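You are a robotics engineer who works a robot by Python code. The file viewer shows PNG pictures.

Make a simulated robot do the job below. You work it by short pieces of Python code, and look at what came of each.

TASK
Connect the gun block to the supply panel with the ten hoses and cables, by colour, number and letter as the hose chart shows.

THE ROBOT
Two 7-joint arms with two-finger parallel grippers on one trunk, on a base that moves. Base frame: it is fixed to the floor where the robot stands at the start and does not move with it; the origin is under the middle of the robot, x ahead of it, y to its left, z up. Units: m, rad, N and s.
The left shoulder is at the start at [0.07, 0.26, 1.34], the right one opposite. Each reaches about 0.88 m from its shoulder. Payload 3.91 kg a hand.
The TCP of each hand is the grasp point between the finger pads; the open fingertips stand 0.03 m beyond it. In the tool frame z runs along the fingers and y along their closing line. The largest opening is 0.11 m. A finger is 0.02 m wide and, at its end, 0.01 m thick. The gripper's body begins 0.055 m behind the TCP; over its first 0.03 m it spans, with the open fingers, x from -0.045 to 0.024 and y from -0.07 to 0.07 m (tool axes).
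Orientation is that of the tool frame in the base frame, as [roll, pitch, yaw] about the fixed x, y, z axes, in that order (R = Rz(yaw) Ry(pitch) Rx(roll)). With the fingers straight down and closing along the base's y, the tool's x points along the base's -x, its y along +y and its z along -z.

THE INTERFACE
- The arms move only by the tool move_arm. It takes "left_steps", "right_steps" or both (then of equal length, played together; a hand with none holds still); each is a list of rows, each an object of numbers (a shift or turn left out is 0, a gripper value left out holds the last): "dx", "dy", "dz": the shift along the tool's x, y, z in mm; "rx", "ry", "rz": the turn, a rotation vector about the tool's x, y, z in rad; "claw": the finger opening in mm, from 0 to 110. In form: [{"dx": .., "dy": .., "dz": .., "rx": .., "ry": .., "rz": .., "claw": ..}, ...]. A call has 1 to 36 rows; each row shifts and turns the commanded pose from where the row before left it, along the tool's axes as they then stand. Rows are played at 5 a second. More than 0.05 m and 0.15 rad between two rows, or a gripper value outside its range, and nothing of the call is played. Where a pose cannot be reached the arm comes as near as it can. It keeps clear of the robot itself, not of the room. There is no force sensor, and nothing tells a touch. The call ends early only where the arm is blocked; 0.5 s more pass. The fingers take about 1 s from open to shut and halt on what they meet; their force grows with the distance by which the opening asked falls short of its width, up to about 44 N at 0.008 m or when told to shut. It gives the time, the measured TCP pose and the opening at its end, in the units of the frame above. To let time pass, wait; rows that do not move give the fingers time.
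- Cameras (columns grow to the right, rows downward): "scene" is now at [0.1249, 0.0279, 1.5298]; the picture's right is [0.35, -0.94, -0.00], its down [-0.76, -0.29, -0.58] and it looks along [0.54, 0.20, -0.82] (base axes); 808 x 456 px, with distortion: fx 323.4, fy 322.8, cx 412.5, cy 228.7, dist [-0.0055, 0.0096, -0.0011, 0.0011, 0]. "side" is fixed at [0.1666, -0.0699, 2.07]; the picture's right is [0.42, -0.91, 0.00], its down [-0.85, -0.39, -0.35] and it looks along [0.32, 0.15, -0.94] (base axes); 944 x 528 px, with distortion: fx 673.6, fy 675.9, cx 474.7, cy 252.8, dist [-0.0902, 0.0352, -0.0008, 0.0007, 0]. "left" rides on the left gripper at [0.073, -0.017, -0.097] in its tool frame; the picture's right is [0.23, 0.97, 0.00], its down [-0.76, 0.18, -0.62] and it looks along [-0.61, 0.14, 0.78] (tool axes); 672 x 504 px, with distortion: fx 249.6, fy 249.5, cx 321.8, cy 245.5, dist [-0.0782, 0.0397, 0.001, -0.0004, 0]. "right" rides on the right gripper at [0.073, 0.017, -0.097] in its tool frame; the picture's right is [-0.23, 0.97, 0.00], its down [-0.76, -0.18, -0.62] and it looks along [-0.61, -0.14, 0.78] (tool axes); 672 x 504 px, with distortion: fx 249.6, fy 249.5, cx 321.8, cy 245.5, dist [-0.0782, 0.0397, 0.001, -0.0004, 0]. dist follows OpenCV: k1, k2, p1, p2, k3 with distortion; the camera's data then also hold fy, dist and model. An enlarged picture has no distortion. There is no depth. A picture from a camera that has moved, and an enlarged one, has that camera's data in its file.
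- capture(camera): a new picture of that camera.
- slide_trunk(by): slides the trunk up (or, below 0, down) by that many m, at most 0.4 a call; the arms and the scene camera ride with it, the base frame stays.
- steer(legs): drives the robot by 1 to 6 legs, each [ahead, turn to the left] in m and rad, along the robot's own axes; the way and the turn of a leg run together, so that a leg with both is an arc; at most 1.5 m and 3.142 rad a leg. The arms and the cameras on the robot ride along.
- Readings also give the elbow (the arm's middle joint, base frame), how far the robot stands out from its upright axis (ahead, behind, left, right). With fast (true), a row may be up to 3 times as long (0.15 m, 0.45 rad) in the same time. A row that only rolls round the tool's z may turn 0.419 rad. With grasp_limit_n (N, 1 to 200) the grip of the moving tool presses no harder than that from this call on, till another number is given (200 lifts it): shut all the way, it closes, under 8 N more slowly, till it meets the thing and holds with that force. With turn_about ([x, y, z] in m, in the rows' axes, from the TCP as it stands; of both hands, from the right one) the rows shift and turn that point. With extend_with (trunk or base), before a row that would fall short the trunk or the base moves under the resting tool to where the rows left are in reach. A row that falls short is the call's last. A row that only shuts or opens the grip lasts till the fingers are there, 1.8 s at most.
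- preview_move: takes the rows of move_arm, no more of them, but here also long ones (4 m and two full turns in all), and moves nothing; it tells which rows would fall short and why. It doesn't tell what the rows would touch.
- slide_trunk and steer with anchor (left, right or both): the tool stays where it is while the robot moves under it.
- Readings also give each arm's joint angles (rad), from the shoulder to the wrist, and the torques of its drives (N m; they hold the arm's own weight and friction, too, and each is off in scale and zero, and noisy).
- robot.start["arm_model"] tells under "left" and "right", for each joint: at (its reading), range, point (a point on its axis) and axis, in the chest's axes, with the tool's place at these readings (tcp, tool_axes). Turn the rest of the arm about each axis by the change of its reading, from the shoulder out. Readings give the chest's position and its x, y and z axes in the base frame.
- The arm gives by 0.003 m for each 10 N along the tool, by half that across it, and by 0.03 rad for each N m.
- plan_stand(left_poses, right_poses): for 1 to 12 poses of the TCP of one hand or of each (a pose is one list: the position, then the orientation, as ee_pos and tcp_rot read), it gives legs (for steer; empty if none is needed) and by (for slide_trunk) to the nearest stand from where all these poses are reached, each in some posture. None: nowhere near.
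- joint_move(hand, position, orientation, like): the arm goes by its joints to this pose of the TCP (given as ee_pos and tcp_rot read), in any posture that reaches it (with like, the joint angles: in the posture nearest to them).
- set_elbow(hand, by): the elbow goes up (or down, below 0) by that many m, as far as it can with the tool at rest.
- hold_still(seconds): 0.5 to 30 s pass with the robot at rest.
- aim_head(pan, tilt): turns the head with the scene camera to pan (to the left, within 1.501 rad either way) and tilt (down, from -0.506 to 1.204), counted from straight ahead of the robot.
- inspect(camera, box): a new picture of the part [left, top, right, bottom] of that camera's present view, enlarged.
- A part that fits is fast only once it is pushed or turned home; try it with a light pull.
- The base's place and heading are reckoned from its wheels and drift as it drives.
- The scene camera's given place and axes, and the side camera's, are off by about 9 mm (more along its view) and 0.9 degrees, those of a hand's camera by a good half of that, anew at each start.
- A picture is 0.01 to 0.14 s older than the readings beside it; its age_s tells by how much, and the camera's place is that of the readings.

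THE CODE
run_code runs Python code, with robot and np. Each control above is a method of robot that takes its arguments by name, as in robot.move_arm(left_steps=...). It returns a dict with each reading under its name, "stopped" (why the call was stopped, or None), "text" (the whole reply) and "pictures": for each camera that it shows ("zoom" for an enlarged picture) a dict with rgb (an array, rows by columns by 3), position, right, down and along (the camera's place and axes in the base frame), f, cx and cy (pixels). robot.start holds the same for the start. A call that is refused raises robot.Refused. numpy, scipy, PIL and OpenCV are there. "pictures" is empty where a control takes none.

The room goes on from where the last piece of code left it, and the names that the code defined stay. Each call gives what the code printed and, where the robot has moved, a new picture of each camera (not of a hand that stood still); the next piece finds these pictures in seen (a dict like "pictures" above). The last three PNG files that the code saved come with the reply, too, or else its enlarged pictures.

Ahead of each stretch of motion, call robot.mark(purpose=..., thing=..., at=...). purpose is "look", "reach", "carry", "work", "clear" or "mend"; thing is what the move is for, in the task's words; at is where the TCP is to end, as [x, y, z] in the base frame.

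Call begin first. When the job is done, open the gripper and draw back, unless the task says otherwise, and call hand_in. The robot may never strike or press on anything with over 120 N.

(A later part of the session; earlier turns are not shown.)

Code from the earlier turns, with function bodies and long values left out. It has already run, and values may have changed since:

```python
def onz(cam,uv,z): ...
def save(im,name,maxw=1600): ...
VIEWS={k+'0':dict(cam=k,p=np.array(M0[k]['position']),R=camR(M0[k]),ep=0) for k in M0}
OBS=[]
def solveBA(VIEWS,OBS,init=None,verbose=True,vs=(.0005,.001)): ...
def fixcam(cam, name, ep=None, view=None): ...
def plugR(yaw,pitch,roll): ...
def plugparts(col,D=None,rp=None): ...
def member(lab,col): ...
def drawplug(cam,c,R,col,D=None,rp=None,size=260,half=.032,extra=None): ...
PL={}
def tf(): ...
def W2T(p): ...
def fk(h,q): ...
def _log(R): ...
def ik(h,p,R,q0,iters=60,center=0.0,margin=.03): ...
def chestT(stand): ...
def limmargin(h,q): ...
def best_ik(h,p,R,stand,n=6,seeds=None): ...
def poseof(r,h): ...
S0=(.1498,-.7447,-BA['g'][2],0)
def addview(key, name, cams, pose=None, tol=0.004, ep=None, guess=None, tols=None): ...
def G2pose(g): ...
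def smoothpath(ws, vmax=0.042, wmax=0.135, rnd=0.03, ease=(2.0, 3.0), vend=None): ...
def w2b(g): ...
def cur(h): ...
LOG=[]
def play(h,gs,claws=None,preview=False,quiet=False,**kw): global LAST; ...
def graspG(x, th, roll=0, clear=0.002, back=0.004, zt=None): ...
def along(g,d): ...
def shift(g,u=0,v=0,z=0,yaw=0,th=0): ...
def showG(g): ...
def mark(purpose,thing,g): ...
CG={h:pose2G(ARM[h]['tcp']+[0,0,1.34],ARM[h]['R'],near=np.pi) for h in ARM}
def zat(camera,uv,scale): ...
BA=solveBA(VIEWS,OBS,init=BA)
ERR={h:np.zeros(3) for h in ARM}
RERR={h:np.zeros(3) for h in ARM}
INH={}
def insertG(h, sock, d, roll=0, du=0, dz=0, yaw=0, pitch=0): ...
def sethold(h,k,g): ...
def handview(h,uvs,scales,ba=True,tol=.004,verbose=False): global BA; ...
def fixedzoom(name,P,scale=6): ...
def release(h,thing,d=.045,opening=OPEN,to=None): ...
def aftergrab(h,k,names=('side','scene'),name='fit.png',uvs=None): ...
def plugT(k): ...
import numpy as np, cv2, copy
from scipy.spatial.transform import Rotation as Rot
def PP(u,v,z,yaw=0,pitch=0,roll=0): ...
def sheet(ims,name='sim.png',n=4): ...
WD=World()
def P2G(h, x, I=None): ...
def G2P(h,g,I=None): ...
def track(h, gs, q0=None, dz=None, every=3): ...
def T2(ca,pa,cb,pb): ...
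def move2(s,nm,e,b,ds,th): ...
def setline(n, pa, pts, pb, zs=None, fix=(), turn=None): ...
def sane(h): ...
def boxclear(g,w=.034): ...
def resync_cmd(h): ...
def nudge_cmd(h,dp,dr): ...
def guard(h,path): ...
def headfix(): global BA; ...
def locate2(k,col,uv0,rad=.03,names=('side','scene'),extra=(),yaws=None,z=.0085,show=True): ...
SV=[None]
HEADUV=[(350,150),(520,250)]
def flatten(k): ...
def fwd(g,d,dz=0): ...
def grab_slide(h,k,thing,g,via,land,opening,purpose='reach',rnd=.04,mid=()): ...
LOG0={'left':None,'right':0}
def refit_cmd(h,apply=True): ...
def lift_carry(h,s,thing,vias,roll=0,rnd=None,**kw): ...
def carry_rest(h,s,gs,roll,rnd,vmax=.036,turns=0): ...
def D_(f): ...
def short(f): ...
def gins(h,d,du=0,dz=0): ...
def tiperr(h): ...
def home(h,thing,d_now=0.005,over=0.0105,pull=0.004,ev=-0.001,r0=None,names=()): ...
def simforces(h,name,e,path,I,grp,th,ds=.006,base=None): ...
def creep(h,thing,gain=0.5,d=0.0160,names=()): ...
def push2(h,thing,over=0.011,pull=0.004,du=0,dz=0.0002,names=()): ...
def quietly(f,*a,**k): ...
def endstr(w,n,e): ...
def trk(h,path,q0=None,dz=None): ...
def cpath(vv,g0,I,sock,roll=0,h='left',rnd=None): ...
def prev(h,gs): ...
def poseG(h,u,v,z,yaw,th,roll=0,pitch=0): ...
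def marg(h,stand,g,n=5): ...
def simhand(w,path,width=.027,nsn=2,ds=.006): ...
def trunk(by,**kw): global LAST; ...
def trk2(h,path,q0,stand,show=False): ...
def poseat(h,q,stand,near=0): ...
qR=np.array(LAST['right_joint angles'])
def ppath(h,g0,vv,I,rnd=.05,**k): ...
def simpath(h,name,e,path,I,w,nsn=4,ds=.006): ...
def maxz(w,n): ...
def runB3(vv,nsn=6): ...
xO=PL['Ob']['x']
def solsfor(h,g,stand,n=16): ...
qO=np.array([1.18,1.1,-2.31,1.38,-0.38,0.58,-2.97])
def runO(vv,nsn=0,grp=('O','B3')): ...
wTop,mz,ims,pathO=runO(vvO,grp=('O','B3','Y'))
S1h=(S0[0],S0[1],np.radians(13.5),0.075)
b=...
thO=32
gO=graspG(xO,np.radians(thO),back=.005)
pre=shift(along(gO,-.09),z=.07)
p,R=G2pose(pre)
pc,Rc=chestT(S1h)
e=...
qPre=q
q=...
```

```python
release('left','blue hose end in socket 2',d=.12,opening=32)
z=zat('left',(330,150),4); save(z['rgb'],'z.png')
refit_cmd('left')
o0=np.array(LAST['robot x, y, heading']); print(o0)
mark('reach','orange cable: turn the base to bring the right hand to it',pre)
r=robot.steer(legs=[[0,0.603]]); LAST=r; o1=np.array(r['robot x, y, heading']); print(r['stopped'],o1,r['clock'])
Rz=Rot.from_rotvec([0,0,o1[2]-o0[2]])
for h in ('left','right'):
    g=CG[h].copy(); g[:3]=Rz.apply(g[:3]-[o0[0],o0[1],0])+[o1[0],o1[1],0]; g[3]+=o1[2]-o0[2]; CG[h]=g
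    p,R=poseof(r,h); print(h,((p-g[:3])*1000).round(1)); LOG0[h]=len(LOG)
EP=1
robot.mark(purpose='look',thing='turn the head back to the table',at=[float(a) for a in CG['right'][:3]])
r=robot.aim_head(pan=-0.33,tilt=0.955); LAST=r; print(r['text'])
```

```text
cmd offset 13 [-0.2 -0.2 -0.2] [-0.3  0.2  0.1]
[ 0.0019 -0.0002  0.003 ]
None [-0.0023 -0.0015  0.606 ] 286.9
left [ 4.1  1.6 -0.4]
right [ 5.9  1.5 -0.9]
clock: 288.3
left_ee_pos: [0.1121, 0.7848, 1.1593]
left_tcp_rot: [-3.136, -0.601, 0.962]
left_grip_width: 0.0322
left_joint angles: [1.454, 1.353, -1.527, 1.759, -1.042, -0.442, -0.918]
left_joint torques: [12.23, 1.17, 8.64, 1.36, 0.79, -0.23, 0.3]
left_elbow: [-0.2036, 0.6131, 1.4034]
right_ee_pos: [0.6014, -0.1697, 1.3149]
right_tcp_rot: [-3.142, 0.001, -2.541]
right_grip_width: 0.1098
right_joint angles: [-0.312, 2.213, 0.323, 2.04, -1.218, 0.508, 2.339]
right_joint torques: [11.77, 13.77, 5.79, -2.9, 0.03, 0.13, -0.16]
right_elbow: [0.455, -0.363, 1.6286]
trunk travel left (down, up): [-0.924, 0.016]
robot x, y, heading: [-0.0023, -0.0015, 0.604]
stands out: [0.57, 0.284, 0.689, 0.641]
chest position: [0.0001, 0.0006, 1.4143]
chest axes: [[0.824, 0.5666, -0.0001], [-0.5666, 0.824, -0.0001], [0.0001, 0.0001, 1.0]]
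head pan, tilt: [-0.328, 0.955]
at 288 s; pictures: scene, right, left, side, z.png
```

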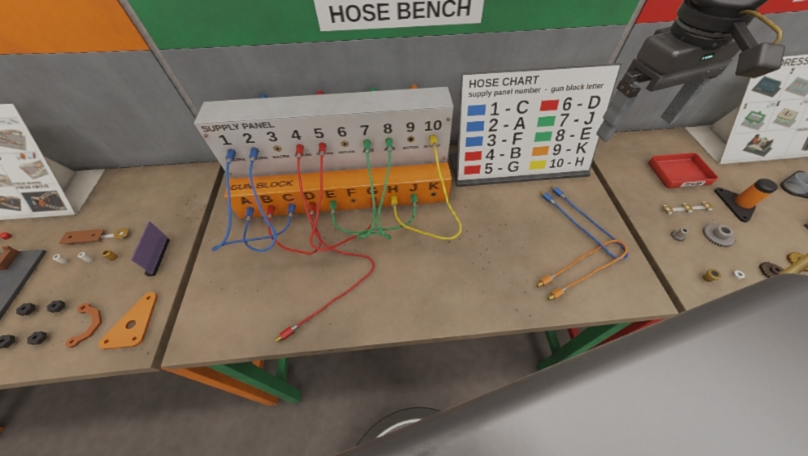

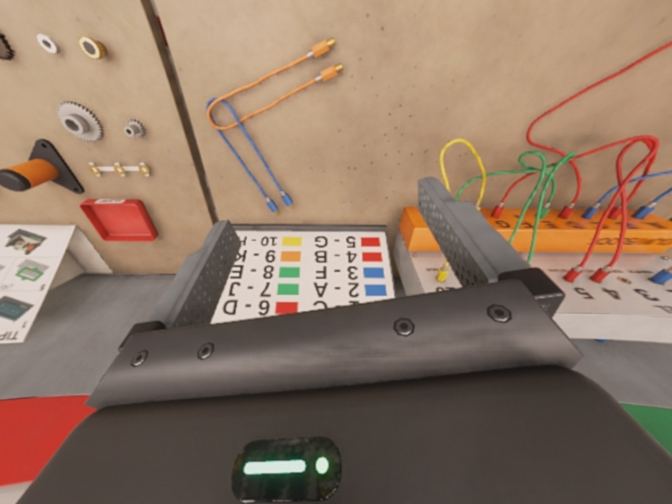

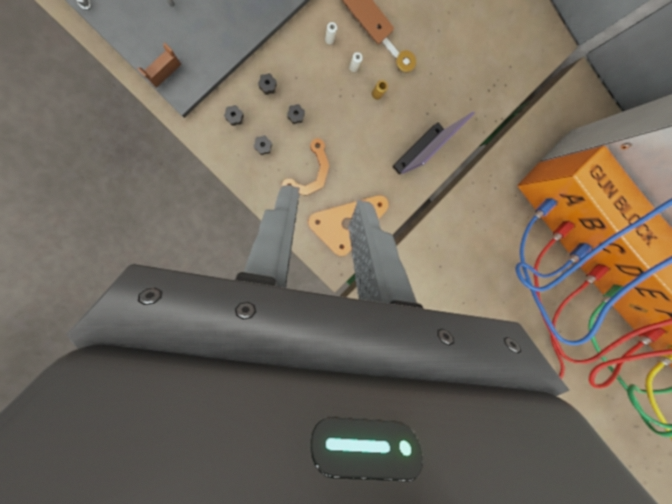

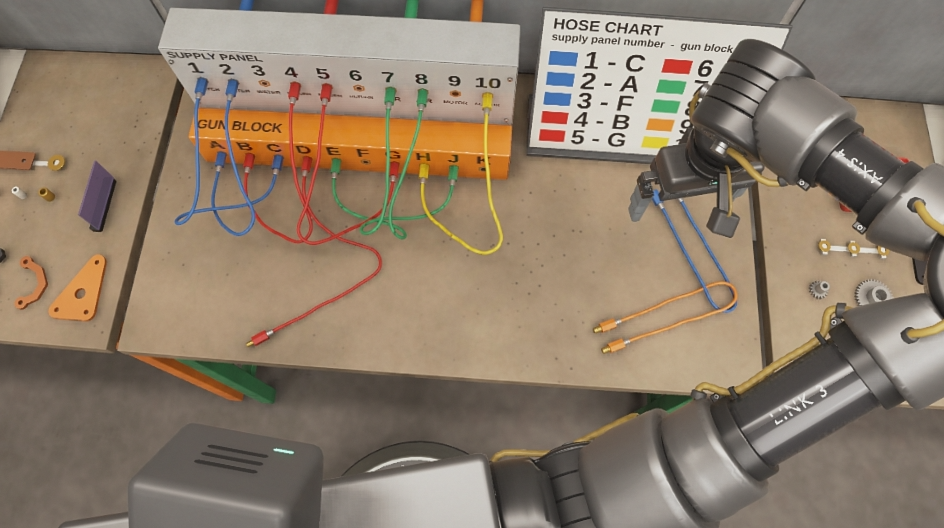

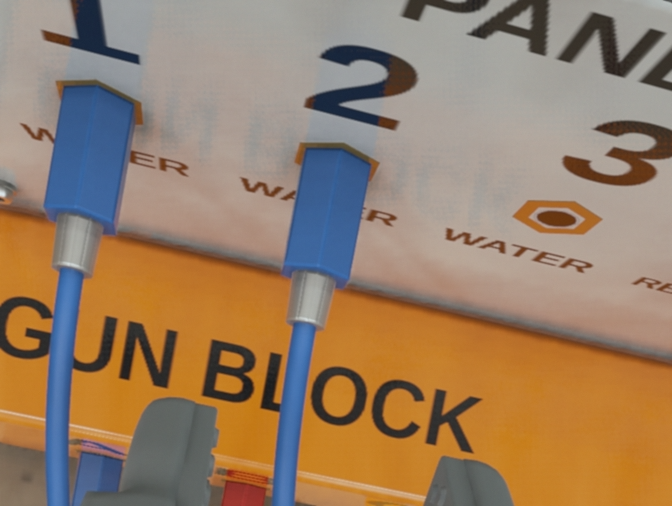

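```python
print(HEADUV)
zs=[zat('scene',uv,3) for uv in ((330,180),(400,180),(450,260),(300,280),(540,250))]
print(addview('S_e1','scene',zs[:2],tol=1e-5,tols=0.016))
BA=solveBA(VIEWS,OBS,init=BA,verbose=False); print(BA[('e',1)]*1000,BA[('v','S_e1')]*1000)
got=addview('S_e1','scene',zs,tol=.003); print(got)
BA=solveBA(VIEWS,OBS,init=BA,verbose=False); print(BA[('e',1)]*1000,BA[('v','S_e1')]*1000)
print([(o[1],np.round(r,1)) for o,r in zip(OBS,BA['r']) if o[0]=='S_e1' and np.abs(r).max()>1.5])
```

```text
[(350, 150), (520, 250)]
['s_3', 's_6', 's_9', 's_F', 's_K']
[-0.04732173 -0.17542835  3.28797005] [ 0.00002109 -0.02305298 -0.03263168  0.08848994 -0.00399303  0.00093497]
['k100', 'k102', 'k103', 'k106', 'k108', 'k109', 'k110', 'k112', 'k113', 'k114', 'k116', 'k118', 'k119', 'k122', 'k124', 'k126', 'k129', 'k130', 'k131', 'k132', 'k133', 'k134', 'k135', 'k136', 'k137', 'k138', 'k139', 'k140', 'k141', 'k142', 'k143', 'k144', 'k145', 'k146', 'k147', 'k149', 'k150', 's_3', 's_6', 's_9', 's_F', 's_K']
[-0.01035061 -0.27880112  3.28482557] [ 0.00004704 -0.04211644 -0.05962686  0.00956651 -0.11359801  0.07874299]
[]
at 288 s; pictures: 797_zoom.png, 798_zoom.png, 799_zoom.png
```

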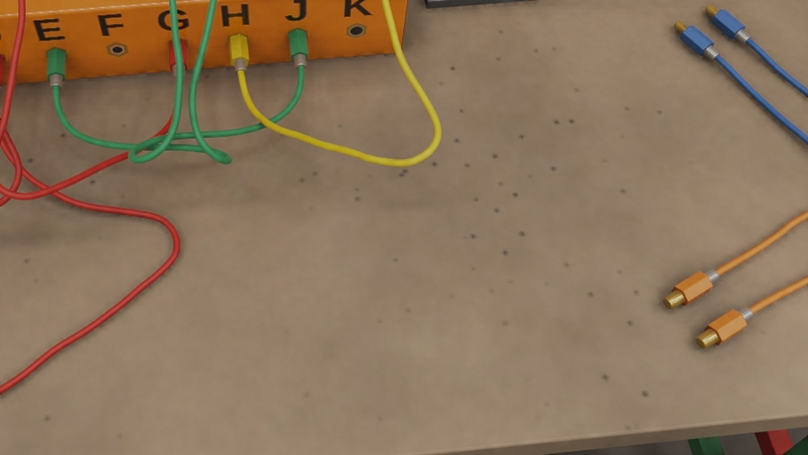

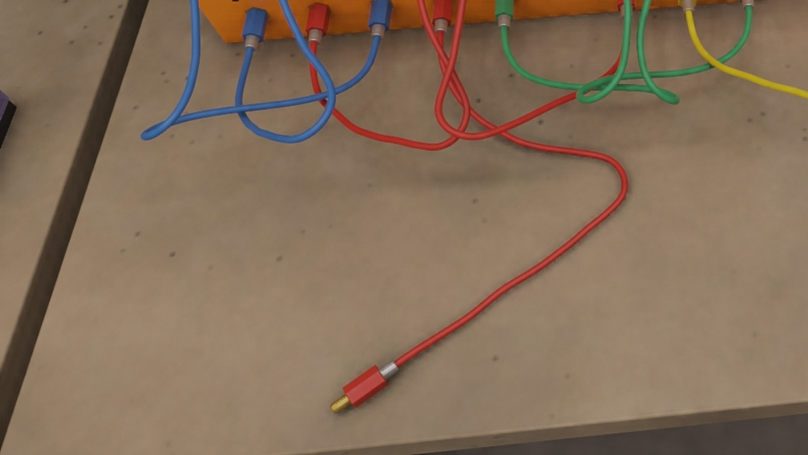

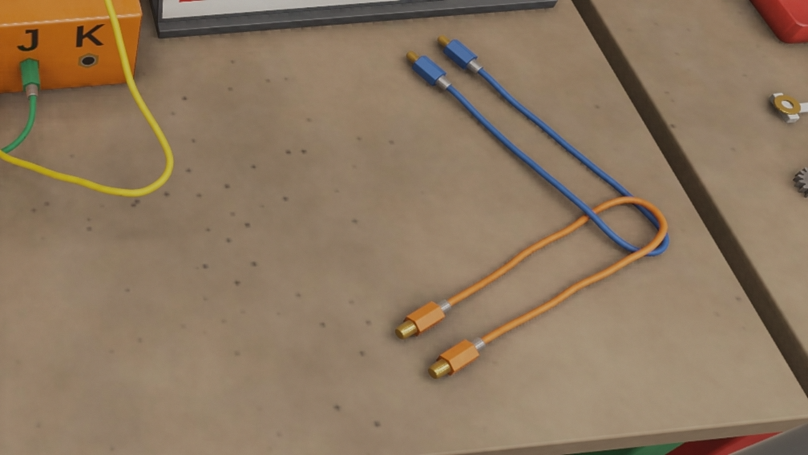

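```python
HEADUV[:]=[(370,185),(480,255)]; SV[0]='S_e1'
resync_cmd('left'); resync_cmd('right')
cams,pt,Rt=handview('right',[(400,90),(300,130),(560,90)],(3,3,3))
print(BA[('e',1)]*1000,BA[('m','right')]*1000,BA[('v',list(VIEWS)[-1])]*1000)
ERR['right'][:]=0; RERR['right'][:]=0
ims=locate2('Ob','orange',(0.525,-0.3244),0.012)
```

```text
(array([-545.8, -362.2,  310.7]), array([34.6, 34.4,  0.3]))
(array([ 520. , -240.8,  466.1]), array([193.8,   0. ,  -0. ]))
  view R89 [] 25 marks
  true-cmd [-0.2 -0.2  0. ] [-0.2  0.5  0.1]
[-0.51640491 -0.06139978  3.17329252] [ 0.98976432 -2.91317192 -0.76560427 -5.08109463 -7.08744627 -0.39303352] [ 0.18758708 -0.12961409 -0.16992558  0.2264263   0.40392134  0.22057905]
  scores [1.12, 1.17]
  Ob [ 529.1 -321.5    0.9] [114.2  -2.4   1.2] n 297 med 0.119 inl 0.82 sd [0.13 0.08 0.29]
at 288 s; pictures: loc.png
```

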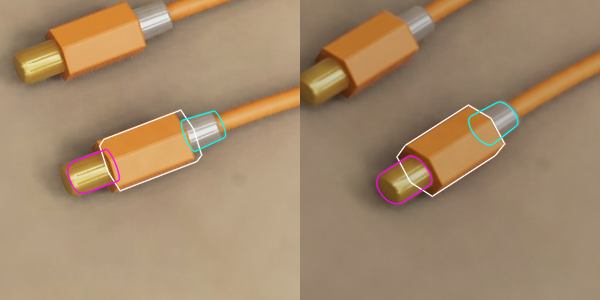

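```python
PL['Ob']['x']=xO.copy(); print(W2T(xO[:3])*1000)
def show3(x,col,names=('side','scene'),extra=(),half=.04):
    c=x[:3]; R=plugR(*x[3:6]); ims=[]
    for cm in [fixcam(fixedzoom(n,c),n,view=(SV[0] if n=='scene' else None)) for n in names]+list(extra):
        ims.append(drawplug(cm,c,R,col,size=400,half=half))
    save(np.hstack(ims),'loc.png')
key=[k for k in VIEWS if k[0]=='R'][-1]
cr=fixcam(zat('right',(322,50),6),'right',view=key)
show3(xO,'orange',extra=[cr])
print(short(plugparts)); print(short(member))
```

```text
[ 525.12910072 -324.41708953    8.23684876]
D ifto L1 ; DIM <L1> =>ldD, rp ifto L2 ; RP col [] <L2> =>ldrp, D #'L' [] #2 op/ =>h 
 #<code object <lambda> at 0x7fb4dac08b20, file "<string>", line 18> MAKE_FUNCTION: =>ring 
 np .vstack ring h neg D #'Rh' [] _a6 call3 ring h, D #'Rh' [] _a6 call3 list2 call1 =>body 
 min D #'rt' [] rp call2 =>rt 
 np .vstack ring h, rp _a call3 list1 np .linspace #0 np .pi #2 op/ #6 call3 GET_ITER: LOAD_FAST_AND_CLEAR:t list0 GET_ITER: <L3> FOR_ITER:to L4 =>ldt, ring h, D #'lp' [] op+ rt op- rt np .sin t call1 op* op+ rp, rt op- rt np .cos t call1 op* op+ _a call3 LIST_APPEND: JUMP_BACKWARD:to L3 <L4> END_FOR: ; =>t op+ call1 =>pin 
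 np .vstack ring h neg D #'rf' [] _a call3 ring h neg D #'lf' [] op- D #'rf' [] #0.85 op* _a call3 list2 call1 =>fer 
 body, pin fer tup3 RET ; =>t RERAISE:
np .degrees np .arctan2 lab #(Ellipsis, 2) [] lab #(Ellipsis, 1) [] call2 call1 =>h np .hypot lab #(Ellipsis, 1) [] lab #(Ellipsis, 2) [] call2 =>ch 
 HUE col [] UNPACK_SEQUENCE: =>h0, w np .abs h, h0 op- #180 op+ #360 op% #180 op- call1 =>dh 
 dict #27 #14 #16 #33 #33 #28 #('red', 'blue', 'green', 'orange', 'yellow', 'brass') callkw6 col [] =>cmin 
 #1 #1 np .exp ch, cmin op- neg #3 op/ call1 op+ op/ #1 np .exp np .clip dh, w op- #2.5 op/ #-50 #50 call3 call1 op+ op/ RET
at 288 s; pictures: loc.png
```

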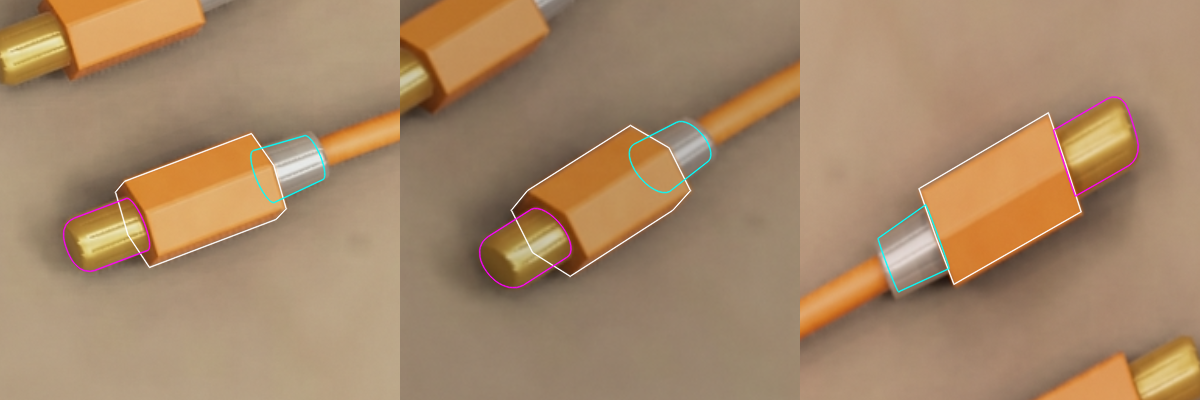

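```python
def jmove(h,g,like):
    global LAST
    gb=w2b(g); p,R=G2pose(gb)
    r=robot.joint_move(hand=h,position=[float(a) for a in p],orientation=[float(a) for a in Rot.from_matrix(R).as_euler('xyz')],like=[float(a) for a in like])
    LAST=r; CG[h]=np.array(gb,float); LOG0[h]=len(LOG); LOG.append((h,CG[h].copy(),{k:v for k,v in r.items() if k!='pictures'}))
    pm,Rm=poseof(r,h); print(h,'t=%.1f'%r['clock'],r['stopped'],'err',((pm-p)@tf()[1]*1000).round(1),(_log(Rm@R.T)@tf()[1]*1000).round(1),np.round(r[h+'_joint angles'],2))
    return r
gO=graspG(xO,np.radians(thO),back=.005); gO[3]+=np.radians(-8)
print(showG(gO))
# keep the pads centred on the plug despite the yaw offset
pg,Rg=G2pose(gO); cl=Rg.T@(xO[:3]-pg); gO[:3]+=Rg[:,1]*cl[1]; print(cl*1000,showG(gO))
pre=shift(along(gO,-.09),z=.07); pre[3]-=np.radians(8)
mark('reach','orange cable, first plug',gO)
jmove('right',pre,qPre)
cams,pt,Rt=handview('right',[(130,120),(330,100),(540,120)],(2.6,2.6,2.6))
```

```text
(array([ 539.1, -318.1,   32.3]), array([106.4,  32. ,   0. ]))
[ 0.14135525 -2.14021214 28.51099336] (array([ 539.7, -320.1,   32.3]), array([106.4,  32. ,   0. ]))
right t=294.3 None err [ 0.2 -0.1  0.4] [-3.5  3.  -1.3] [ 0.79  1.54 -1.36  1.68 -0.88  0.47 -2.91]
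  view R91 [] 13 marks
  true-cmd [ 0.6 -0.2 -0.3] [-3.5  2.5 -2.1]
at 294 s; pictures: scene, right, side, 815_zoom.png, 816_zoom.png, 817_zoom.png
```

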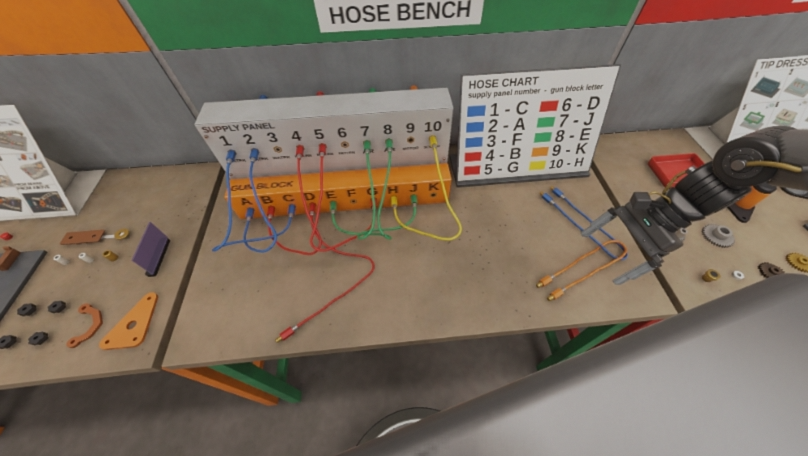

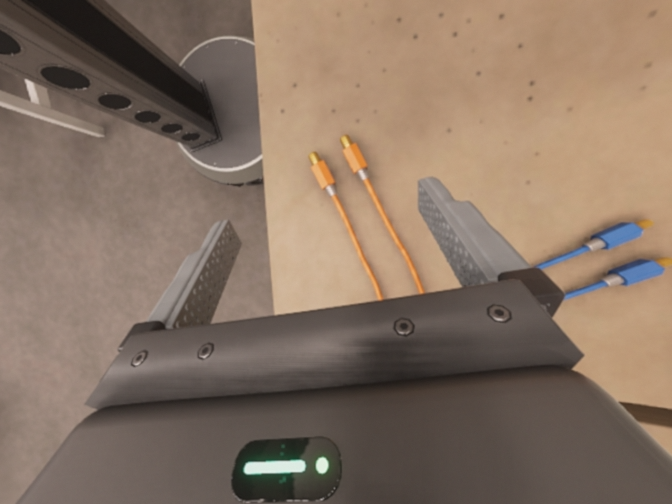

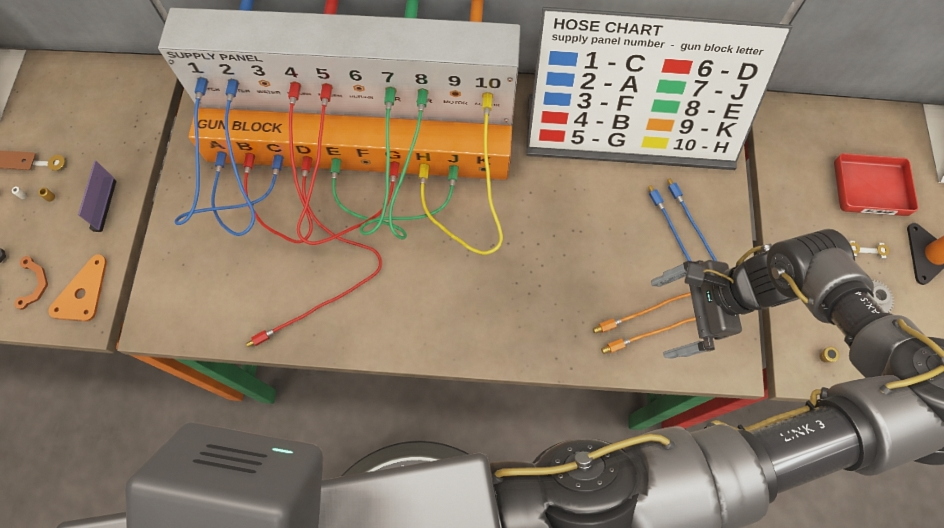

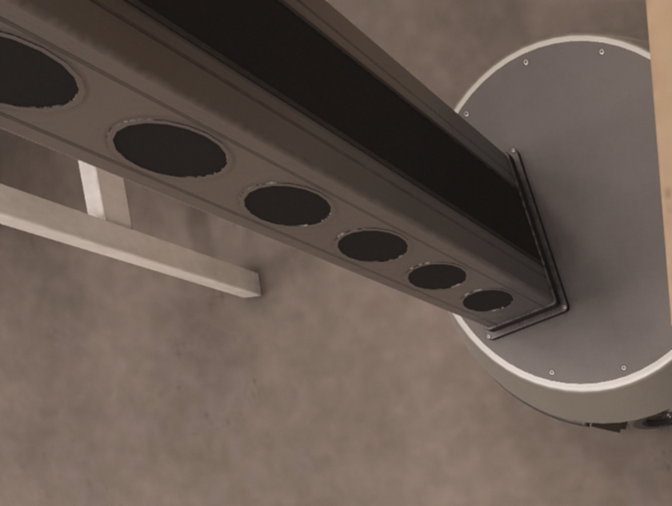

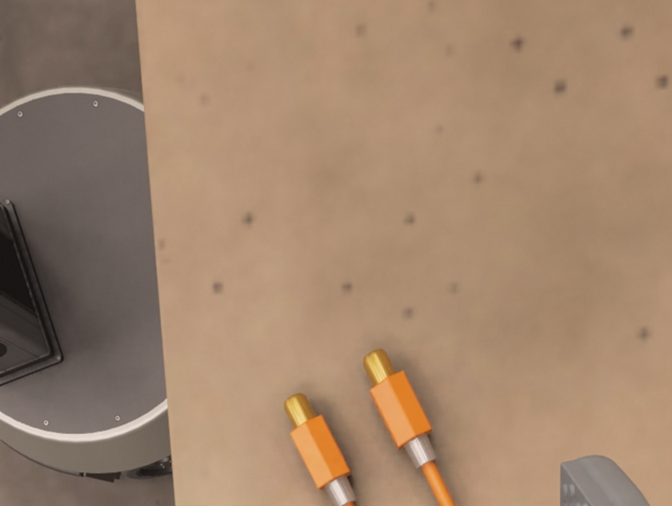

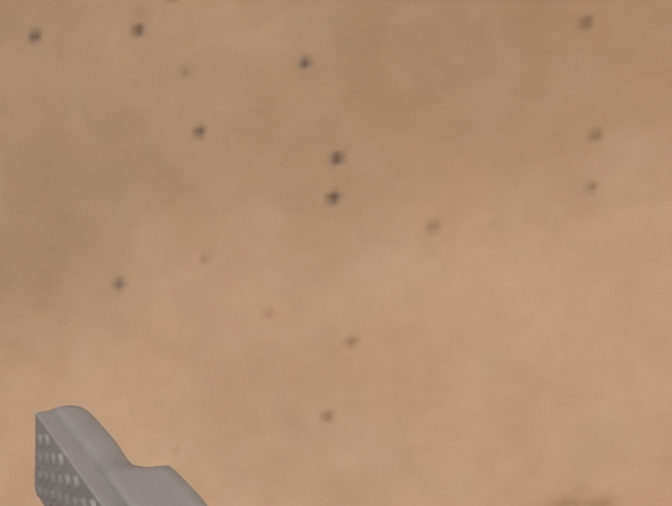

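```python
ERR['right'][:]=0; RERR['right'][:]=0
p=smoothpath([cur('right'),along(gO,-.045),gO],rnd=.03,vmax=.02,ease=(2,4.5)); print(len(p))
track('right',p,every=2); t_=prev('right',p); print(t_)
if 'every row' in t_:
    play('right',p+[p[-1]],[30]+[None]*(len(p)-1)+[0])
    sethold('right','Ob',gO)
    aftergrab('right','Ob',uvs=[(500,100),(330,70),(560,160)])
```

```text
11
  margins 7:0.08 7:0.03 7:0.03 7:0.03 7:0.05 7:0.05 7:0.05
every row is in reach
right t=297.5 stopped None err(table mm) [ 0.4 -0.6 -1.1] rot mrad [-3.1  5.9  0. ] grip 17.2 q [ 0.83  1.23 -1.78  1.44 -0.56  0.44 -3.  ]
  view R92 [] 5 marks
  true-cmd [ 0.4 -1.3 -0.3] [-2.9  5.3  1. ]
  in-hand shift(table mm) [ 0.04 -0.27 -0.15] deg [-0.4 -0.4  1.1] y_tool -0.27 n 239 med 0.068 inl 0.86 sd [0.05 0.05 0.1 ] [0.2 0.3 0.7]
  in tool: c [ 0.01 -0.27 28.3 ] tilt to axis 32.7 pad below axis 6.8 skew 0.4 grip 17.2
at 298 s; pictures: scene, right, side, fit.png
```

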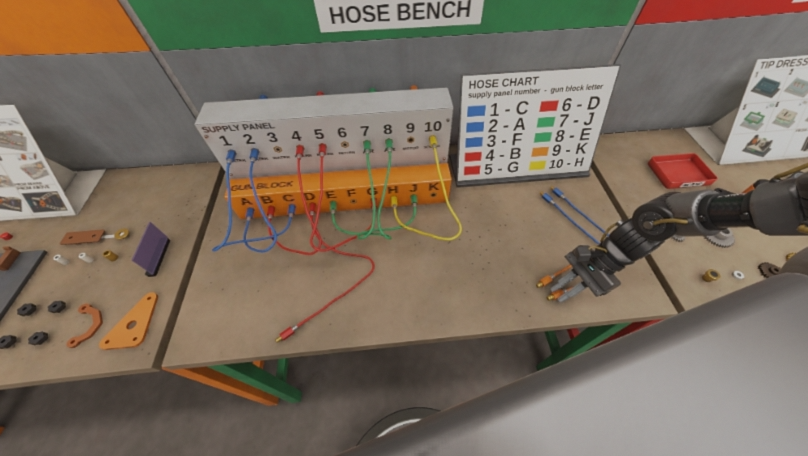

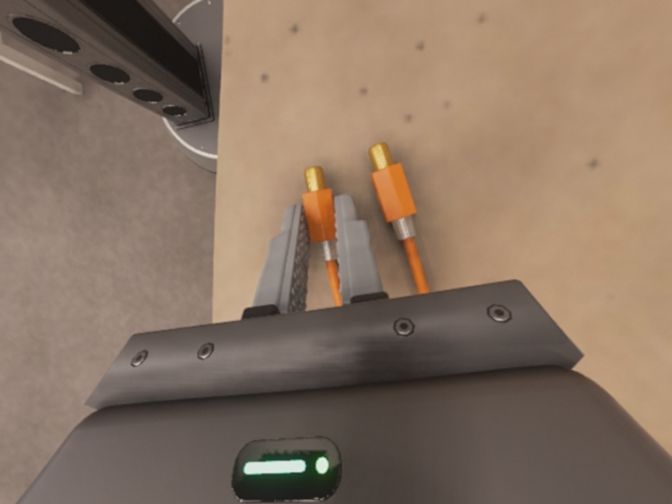

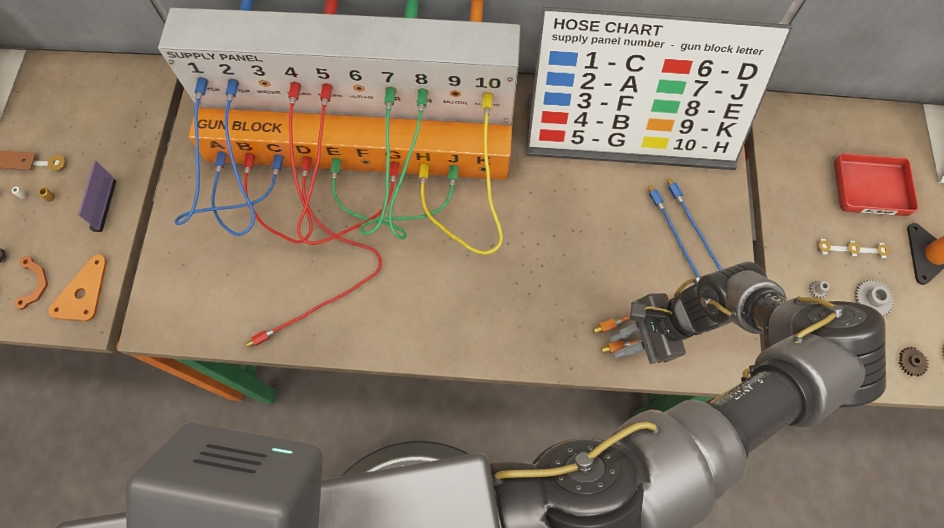

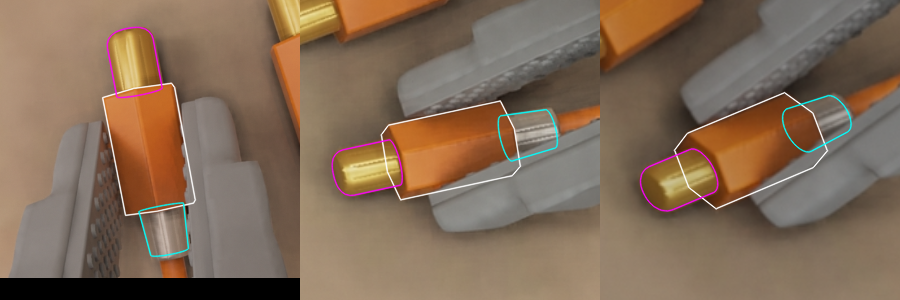

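```python
ERR['right'][:]=0; RERR['right'][:]=0
mark('carry','orange cable to block socket K',insertG('right','K',0,np.radians(24)))
g1=P2G('right',PP(0.523,-0.312,0.06,100))
p1=smoothpath([cur('right'),g1],vmax=.034,ease=(2,1))
p2=smoothpath([g1]+[P2G('right',v) for v in (PP(0.52,-0.18,0.11,88),PP(0.45,-0.065,0.25,57))],vmax=.034,rnd=.05,ease=(1.5,1.5))
guard('right',p1+p2)
r=play('right',p1,quiet=True); print(r['right_grip_width'])
if r['right_grip_width']>.012: play('right',p2)
```

```text
margins 7:0.03 7:0.15 7:0.28 7:0.60 5:0.55 5:0.54
0.0172
right t=301.3 stopped None err(table mm) [-0.5  1.3  0. ] rot mrad [-1.3  3.5  4.2] grip 17.2 q [ 1.31  1.17 -1.43  1.5  -0.95  0.15 -2.  ]
at 301 s; pictures: scene, right, side
```

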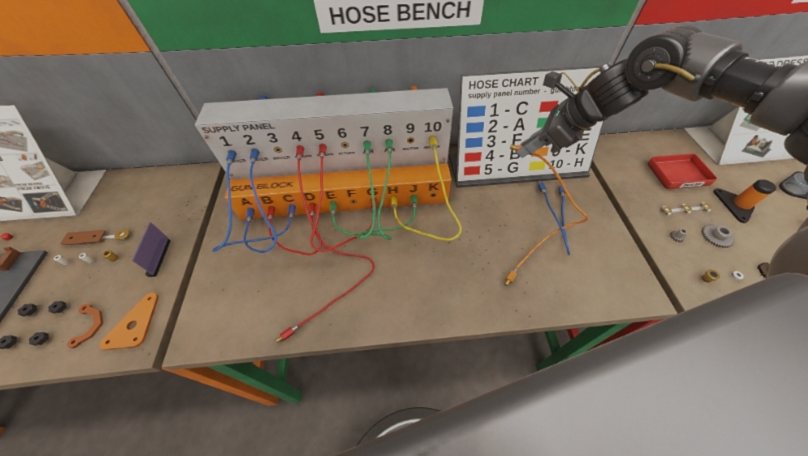

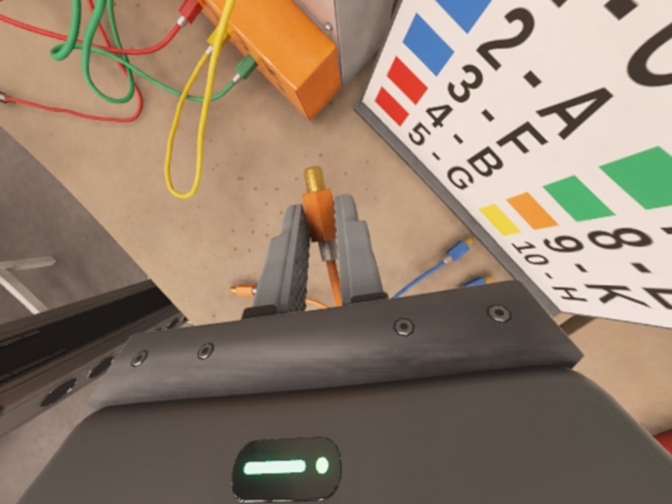

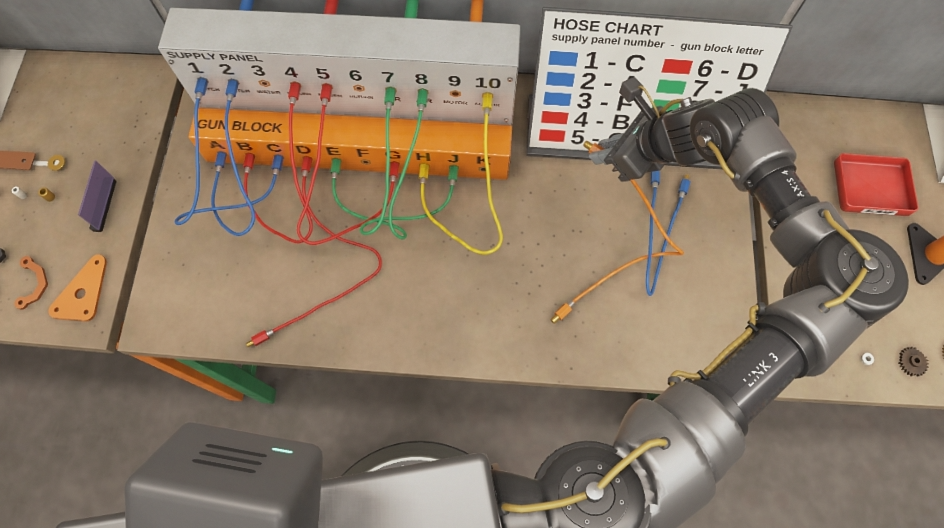

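```python
za=zat('side',(630,250),3.2); zb=zat('scene',(550,225),3.4); save(za['rgb'],'z1.png'); save(zb['rgb'],'z2.png')
```

```text
at 301 s; pictures: z1.png, z2.png
```

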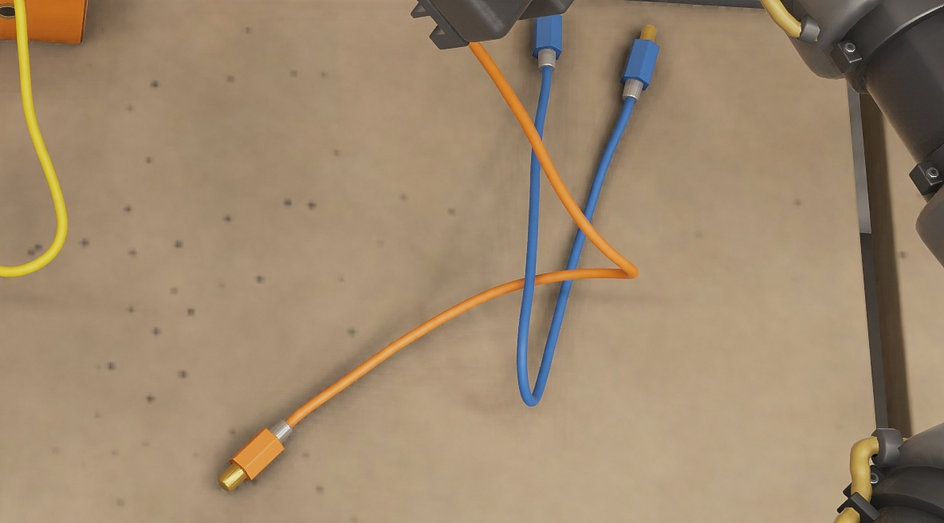

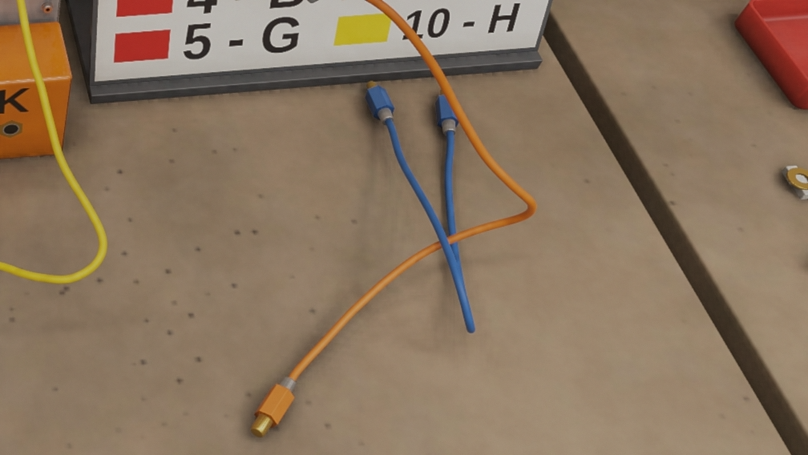

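```python
p3=smoothpath([cur('right'),P2G('right',PP(0.42,-0.045,0.555,40,15))],vmax=.03,ease=(1.5,2))
guard('right',p3); play('right',p3)
za=zat('side',(600,230),3.2); zb=zat('scene',(520,215),3.2); save(za['rgb'],'z1.png'); save(zb['rgb'],'z2.png')
```

```text
margins 5:0.51 5:0.42 5:0.32 5:0.22 5:0.21
right t=304.1 stopped None err(table mm) [1.4 1.2 0.6] rot mrad [ 1.6  1.9 -3.6] grip 17.2 q [ 1.86  1.18 -1.27  1.67 -1.29  0.1  -1.44]
at 305 s; pictures: scene, right, side, z1.png, z2.png
```

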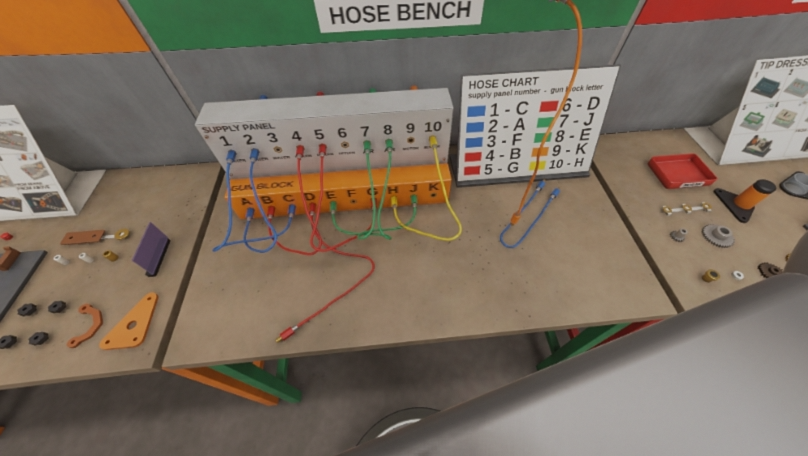

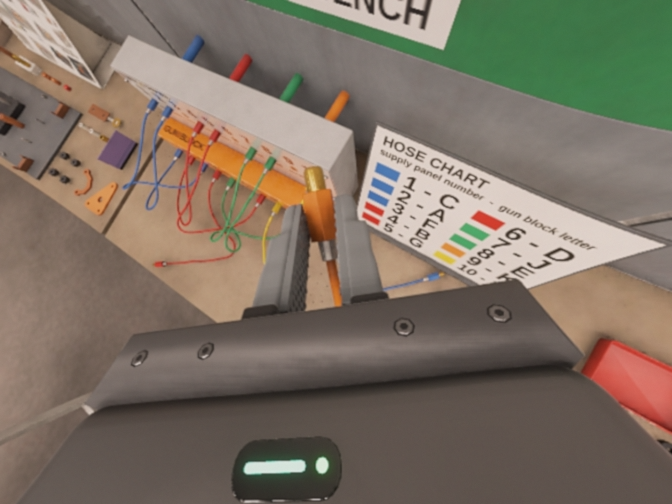

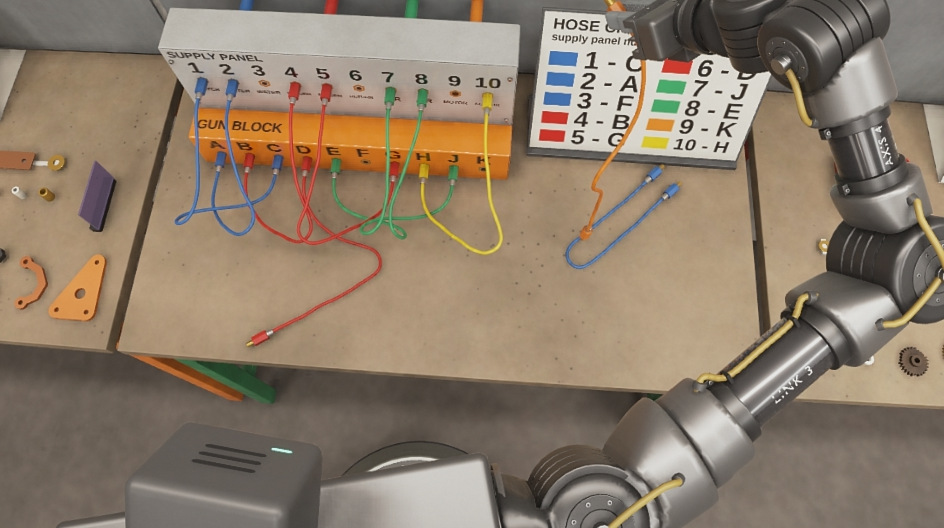

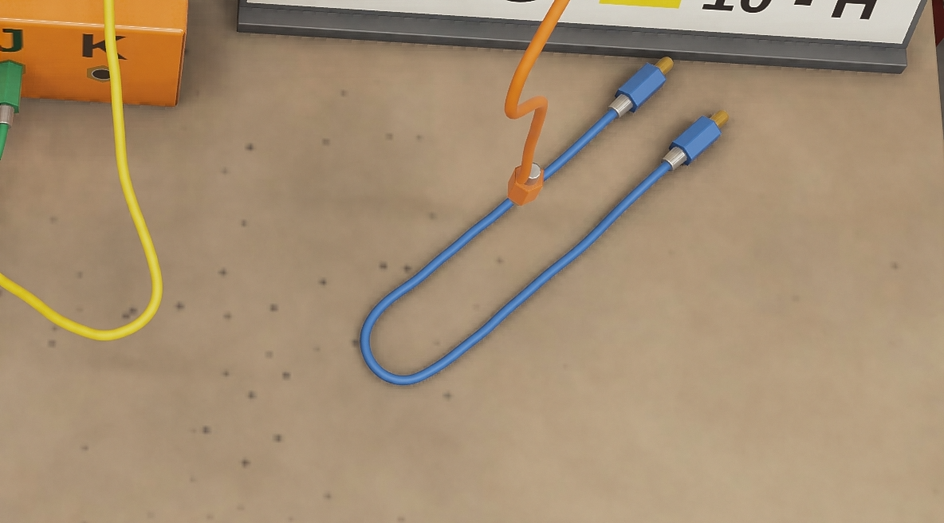

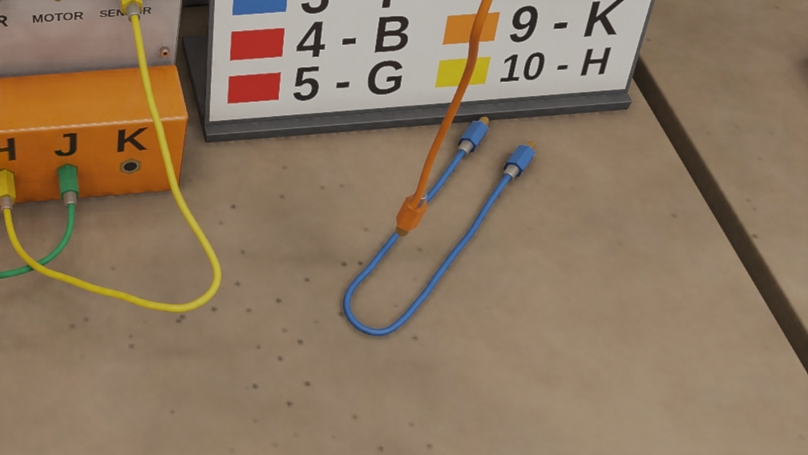

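```python
headfix()
ca=fixcam(za,'side'); cb=fixcam(zb,'scene',view=SV[0])
print(T2(ca,(525,185),cb,(410,213)), endstr(wTop,'O',0))
locate2('B3a','blue',(0.595,0.025),0.025,show=False); locate2('B3b','blue',(0.635,-0.008),0.02,show=False)
pts=[W2T(onz(ca,uv,BA['g'][8]+.003))[:2] for uv in ((560,163),(480,222),(410,279),(375,310),(364,345),(385,375),(415,377),(460,350),(520,298),(590,235),(640,188))]
print(np.round(np.array(pts)*1000))
for k in ('B3a','B3b'): PL[k]['x'][2]=BA['g'][8]+.0083; PL[k]['x'][4]=0
WD.merge(wTop.only(['O']))
setline('B3',plugT('B3a'),pts,plugT('B3b'))
IO=dict(c=INH['right']['c'],R=INH['right']['R']); gTop=cur('right')
allims=[]
for d,e in (((0.365,-0.085,0.47,25,10),(0.39,-0.11,0.17,18,0,10)),((0.35,-0.09,0.46,20,10),(0.37,-0.13,0.17,12,0,12)),((0.38,-0.07,0.48,35,10),(0.36,-0.12,0.15,8,0,12))):
    vv=[PP(*d),PP(*e),PP(0.295,-0.08,0.06,0,0,24)]
    path=cpath(vv,gTop,IO,'K',24,'right')
    w=WD.only(['O','B3','Y','G2']); w.last=None; ims,fs=simpath('right','O',1,path,IO,w,nsn=4,ds=.008); w.settle(10); allims+=[i[:,150:] for i in ims]
    print(d,e,trk('right',path)[:2],endstr(w,'O',0),'f %.1f'%max(fs[1:]))
sheet(allims); boxclear(insertG('right','K',-.001,np.radians(24)))
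```

```text
(array([540., -17., -42.]), np.float64(0.2)) ( 480  -90  90) yaw  -18 pit -86
  scores [1.64, 0.65]
  B3a [604.2  32.5   8.5] [-42.9   0.8  -0.4] n 150 med 0.030 inl 0.97 sd [0.25 0.04 0.4 ]
  scores [1.61, 1.49]
  B3b [637.9  -2.5   8.3] [-44.6  -0.1  -0.5] n 277 med 0.089 inl 0.72 sd [0.15 0.04 0.22]
[[ 554.  -22.]
 [ 503.  -66.]
 [ 460. -108.]
 [ 438. -130.]
 [ 432. -154.]
 [ 445. -172.]
 [ 463. -172.]
 [ 491. -153.]
 [ 528. -116.]
 [ 572.  -70.]
 [ 604.  -36.]]
(0.365, -0.085, 0.47, 25, 10) (0.39, -0.11, 0.17, 18, 0, 10) (0, '5:0.20') ( 428  -78   8) yaw  -37 pit   0 f 0.3
(0.35, -0.09, 0.46, 20, 10) (0.37, -0.13, 0.17, 12, 0, 12) (0, '5:0.21') ( 423  -98   8) yaw  -43 pit   0 f 0.3
(0.38, -0.07, 0.48, 35, 10) (0.36, -0.12, 0.15, 8, 0, 12) (0, '5:0.21') ( 442 -110   8) yaw  -48 pit   0 f 0.4
at 318 s; pictures: sim.png
```

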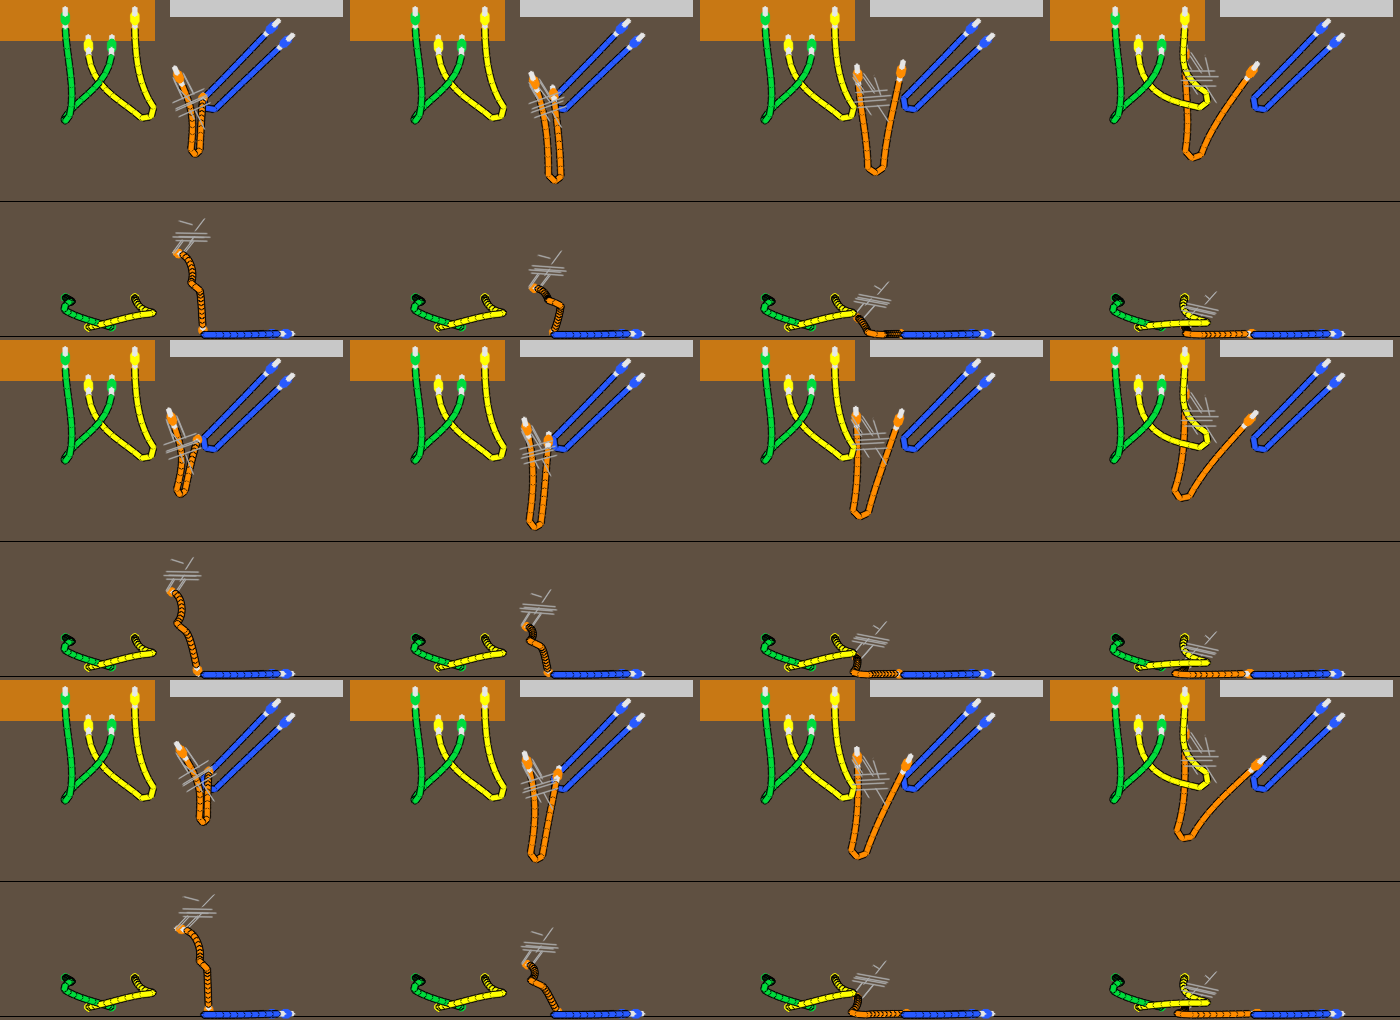

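```python
print(boxclear(insertG('right','K',-.001,np.radians(24)),.032))
za=zat('side',(590,230),6); zb=zat('scene',(515,220),6); za2=zat('side',(590,230),6)
save(np.hstack([za['rgb'][:450,200:750],zb['rgb'][:450,150:700],za2['rgb'][:450,200:750]]),'z1.png')
```

```text
block 3.5 table 25.9
at 318 s; pictures: z1.png
```

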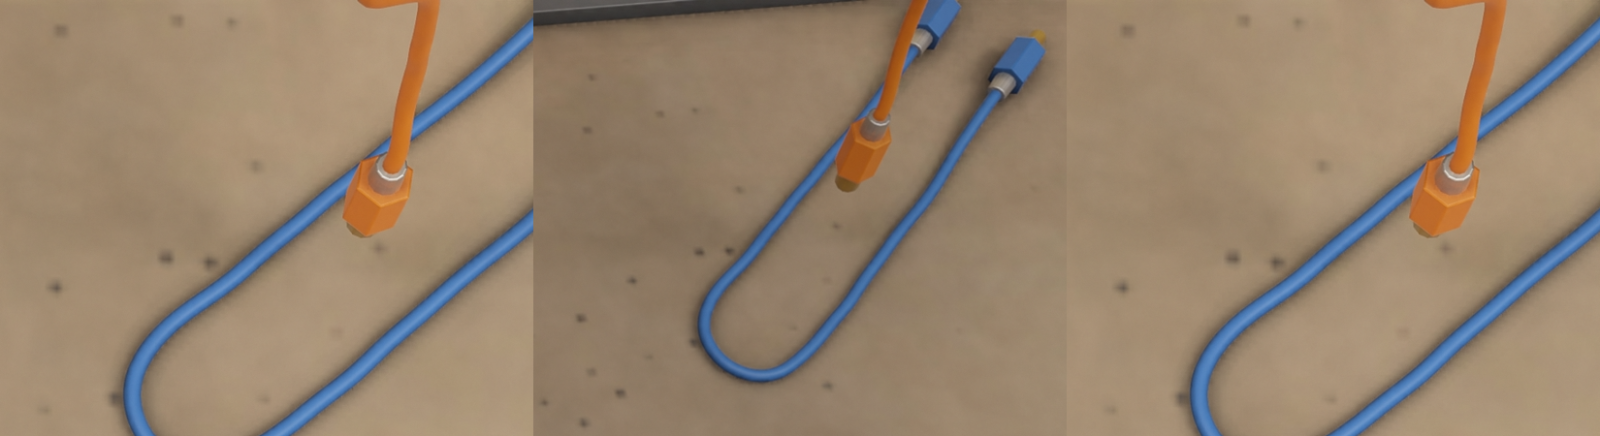

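```python
ca=fixcam(za,'side'); cb=fixcam(zb,'scene',view=SV[0])
print(T2(ca,(590,209),cb,(490,160)))
w=WD.only(['O']); w.last=None; w.move2('O',1,G2P('right',gTop,IO).copy(),.006,np.radians(32)); w.settle(20); print(endstr(w,'O',0))
for d,e in (((0.345,-0.07,0.48,22,10),(0.385,-0.10,0.17,20,0,10)),((0.335,-0.08,0.48,25,10),(0.37,-0.10,0.17,20,0,10))):
    vv=[PP(*d),PP(*e),PP(0.30,-0.08,0.06,0,0,24)]
    path=cpath(vv,gTop,IO,'K',24,'right')
    w=WD.only(['O','B3','Y','G2']); w.last=None; ims,fs=simpath('right','O',1,path,IO,w,nsn=4,ds=.008); w.settle(10)
    print(d,e,trk('right',path)[:2],endstr(w,'O',0),'f %.1f'%max(fs[1:]))
```

```text
(array([ 499., -111.,   83.]), np.float64(0.1))
( 480  -95  95) yaw  -17 pit -86
(0.345, -0.07, 0.48, 22, 10) (0.385, -0.1, 0.17, 20, 0, 10) (0, '5:0.20') ( 396  -65   8) yaw  -29 pit   0 f 0.3
(0.335, -0.08, 0.48, 25, 10) (0.37, -0.1, 0.17, 20, 0, 10) (0, '5:0.20') ( 394  -65   8) yaw  -29 pit   0 f 0.3
at 318 s; pictures: none, as the robot has not moved
```

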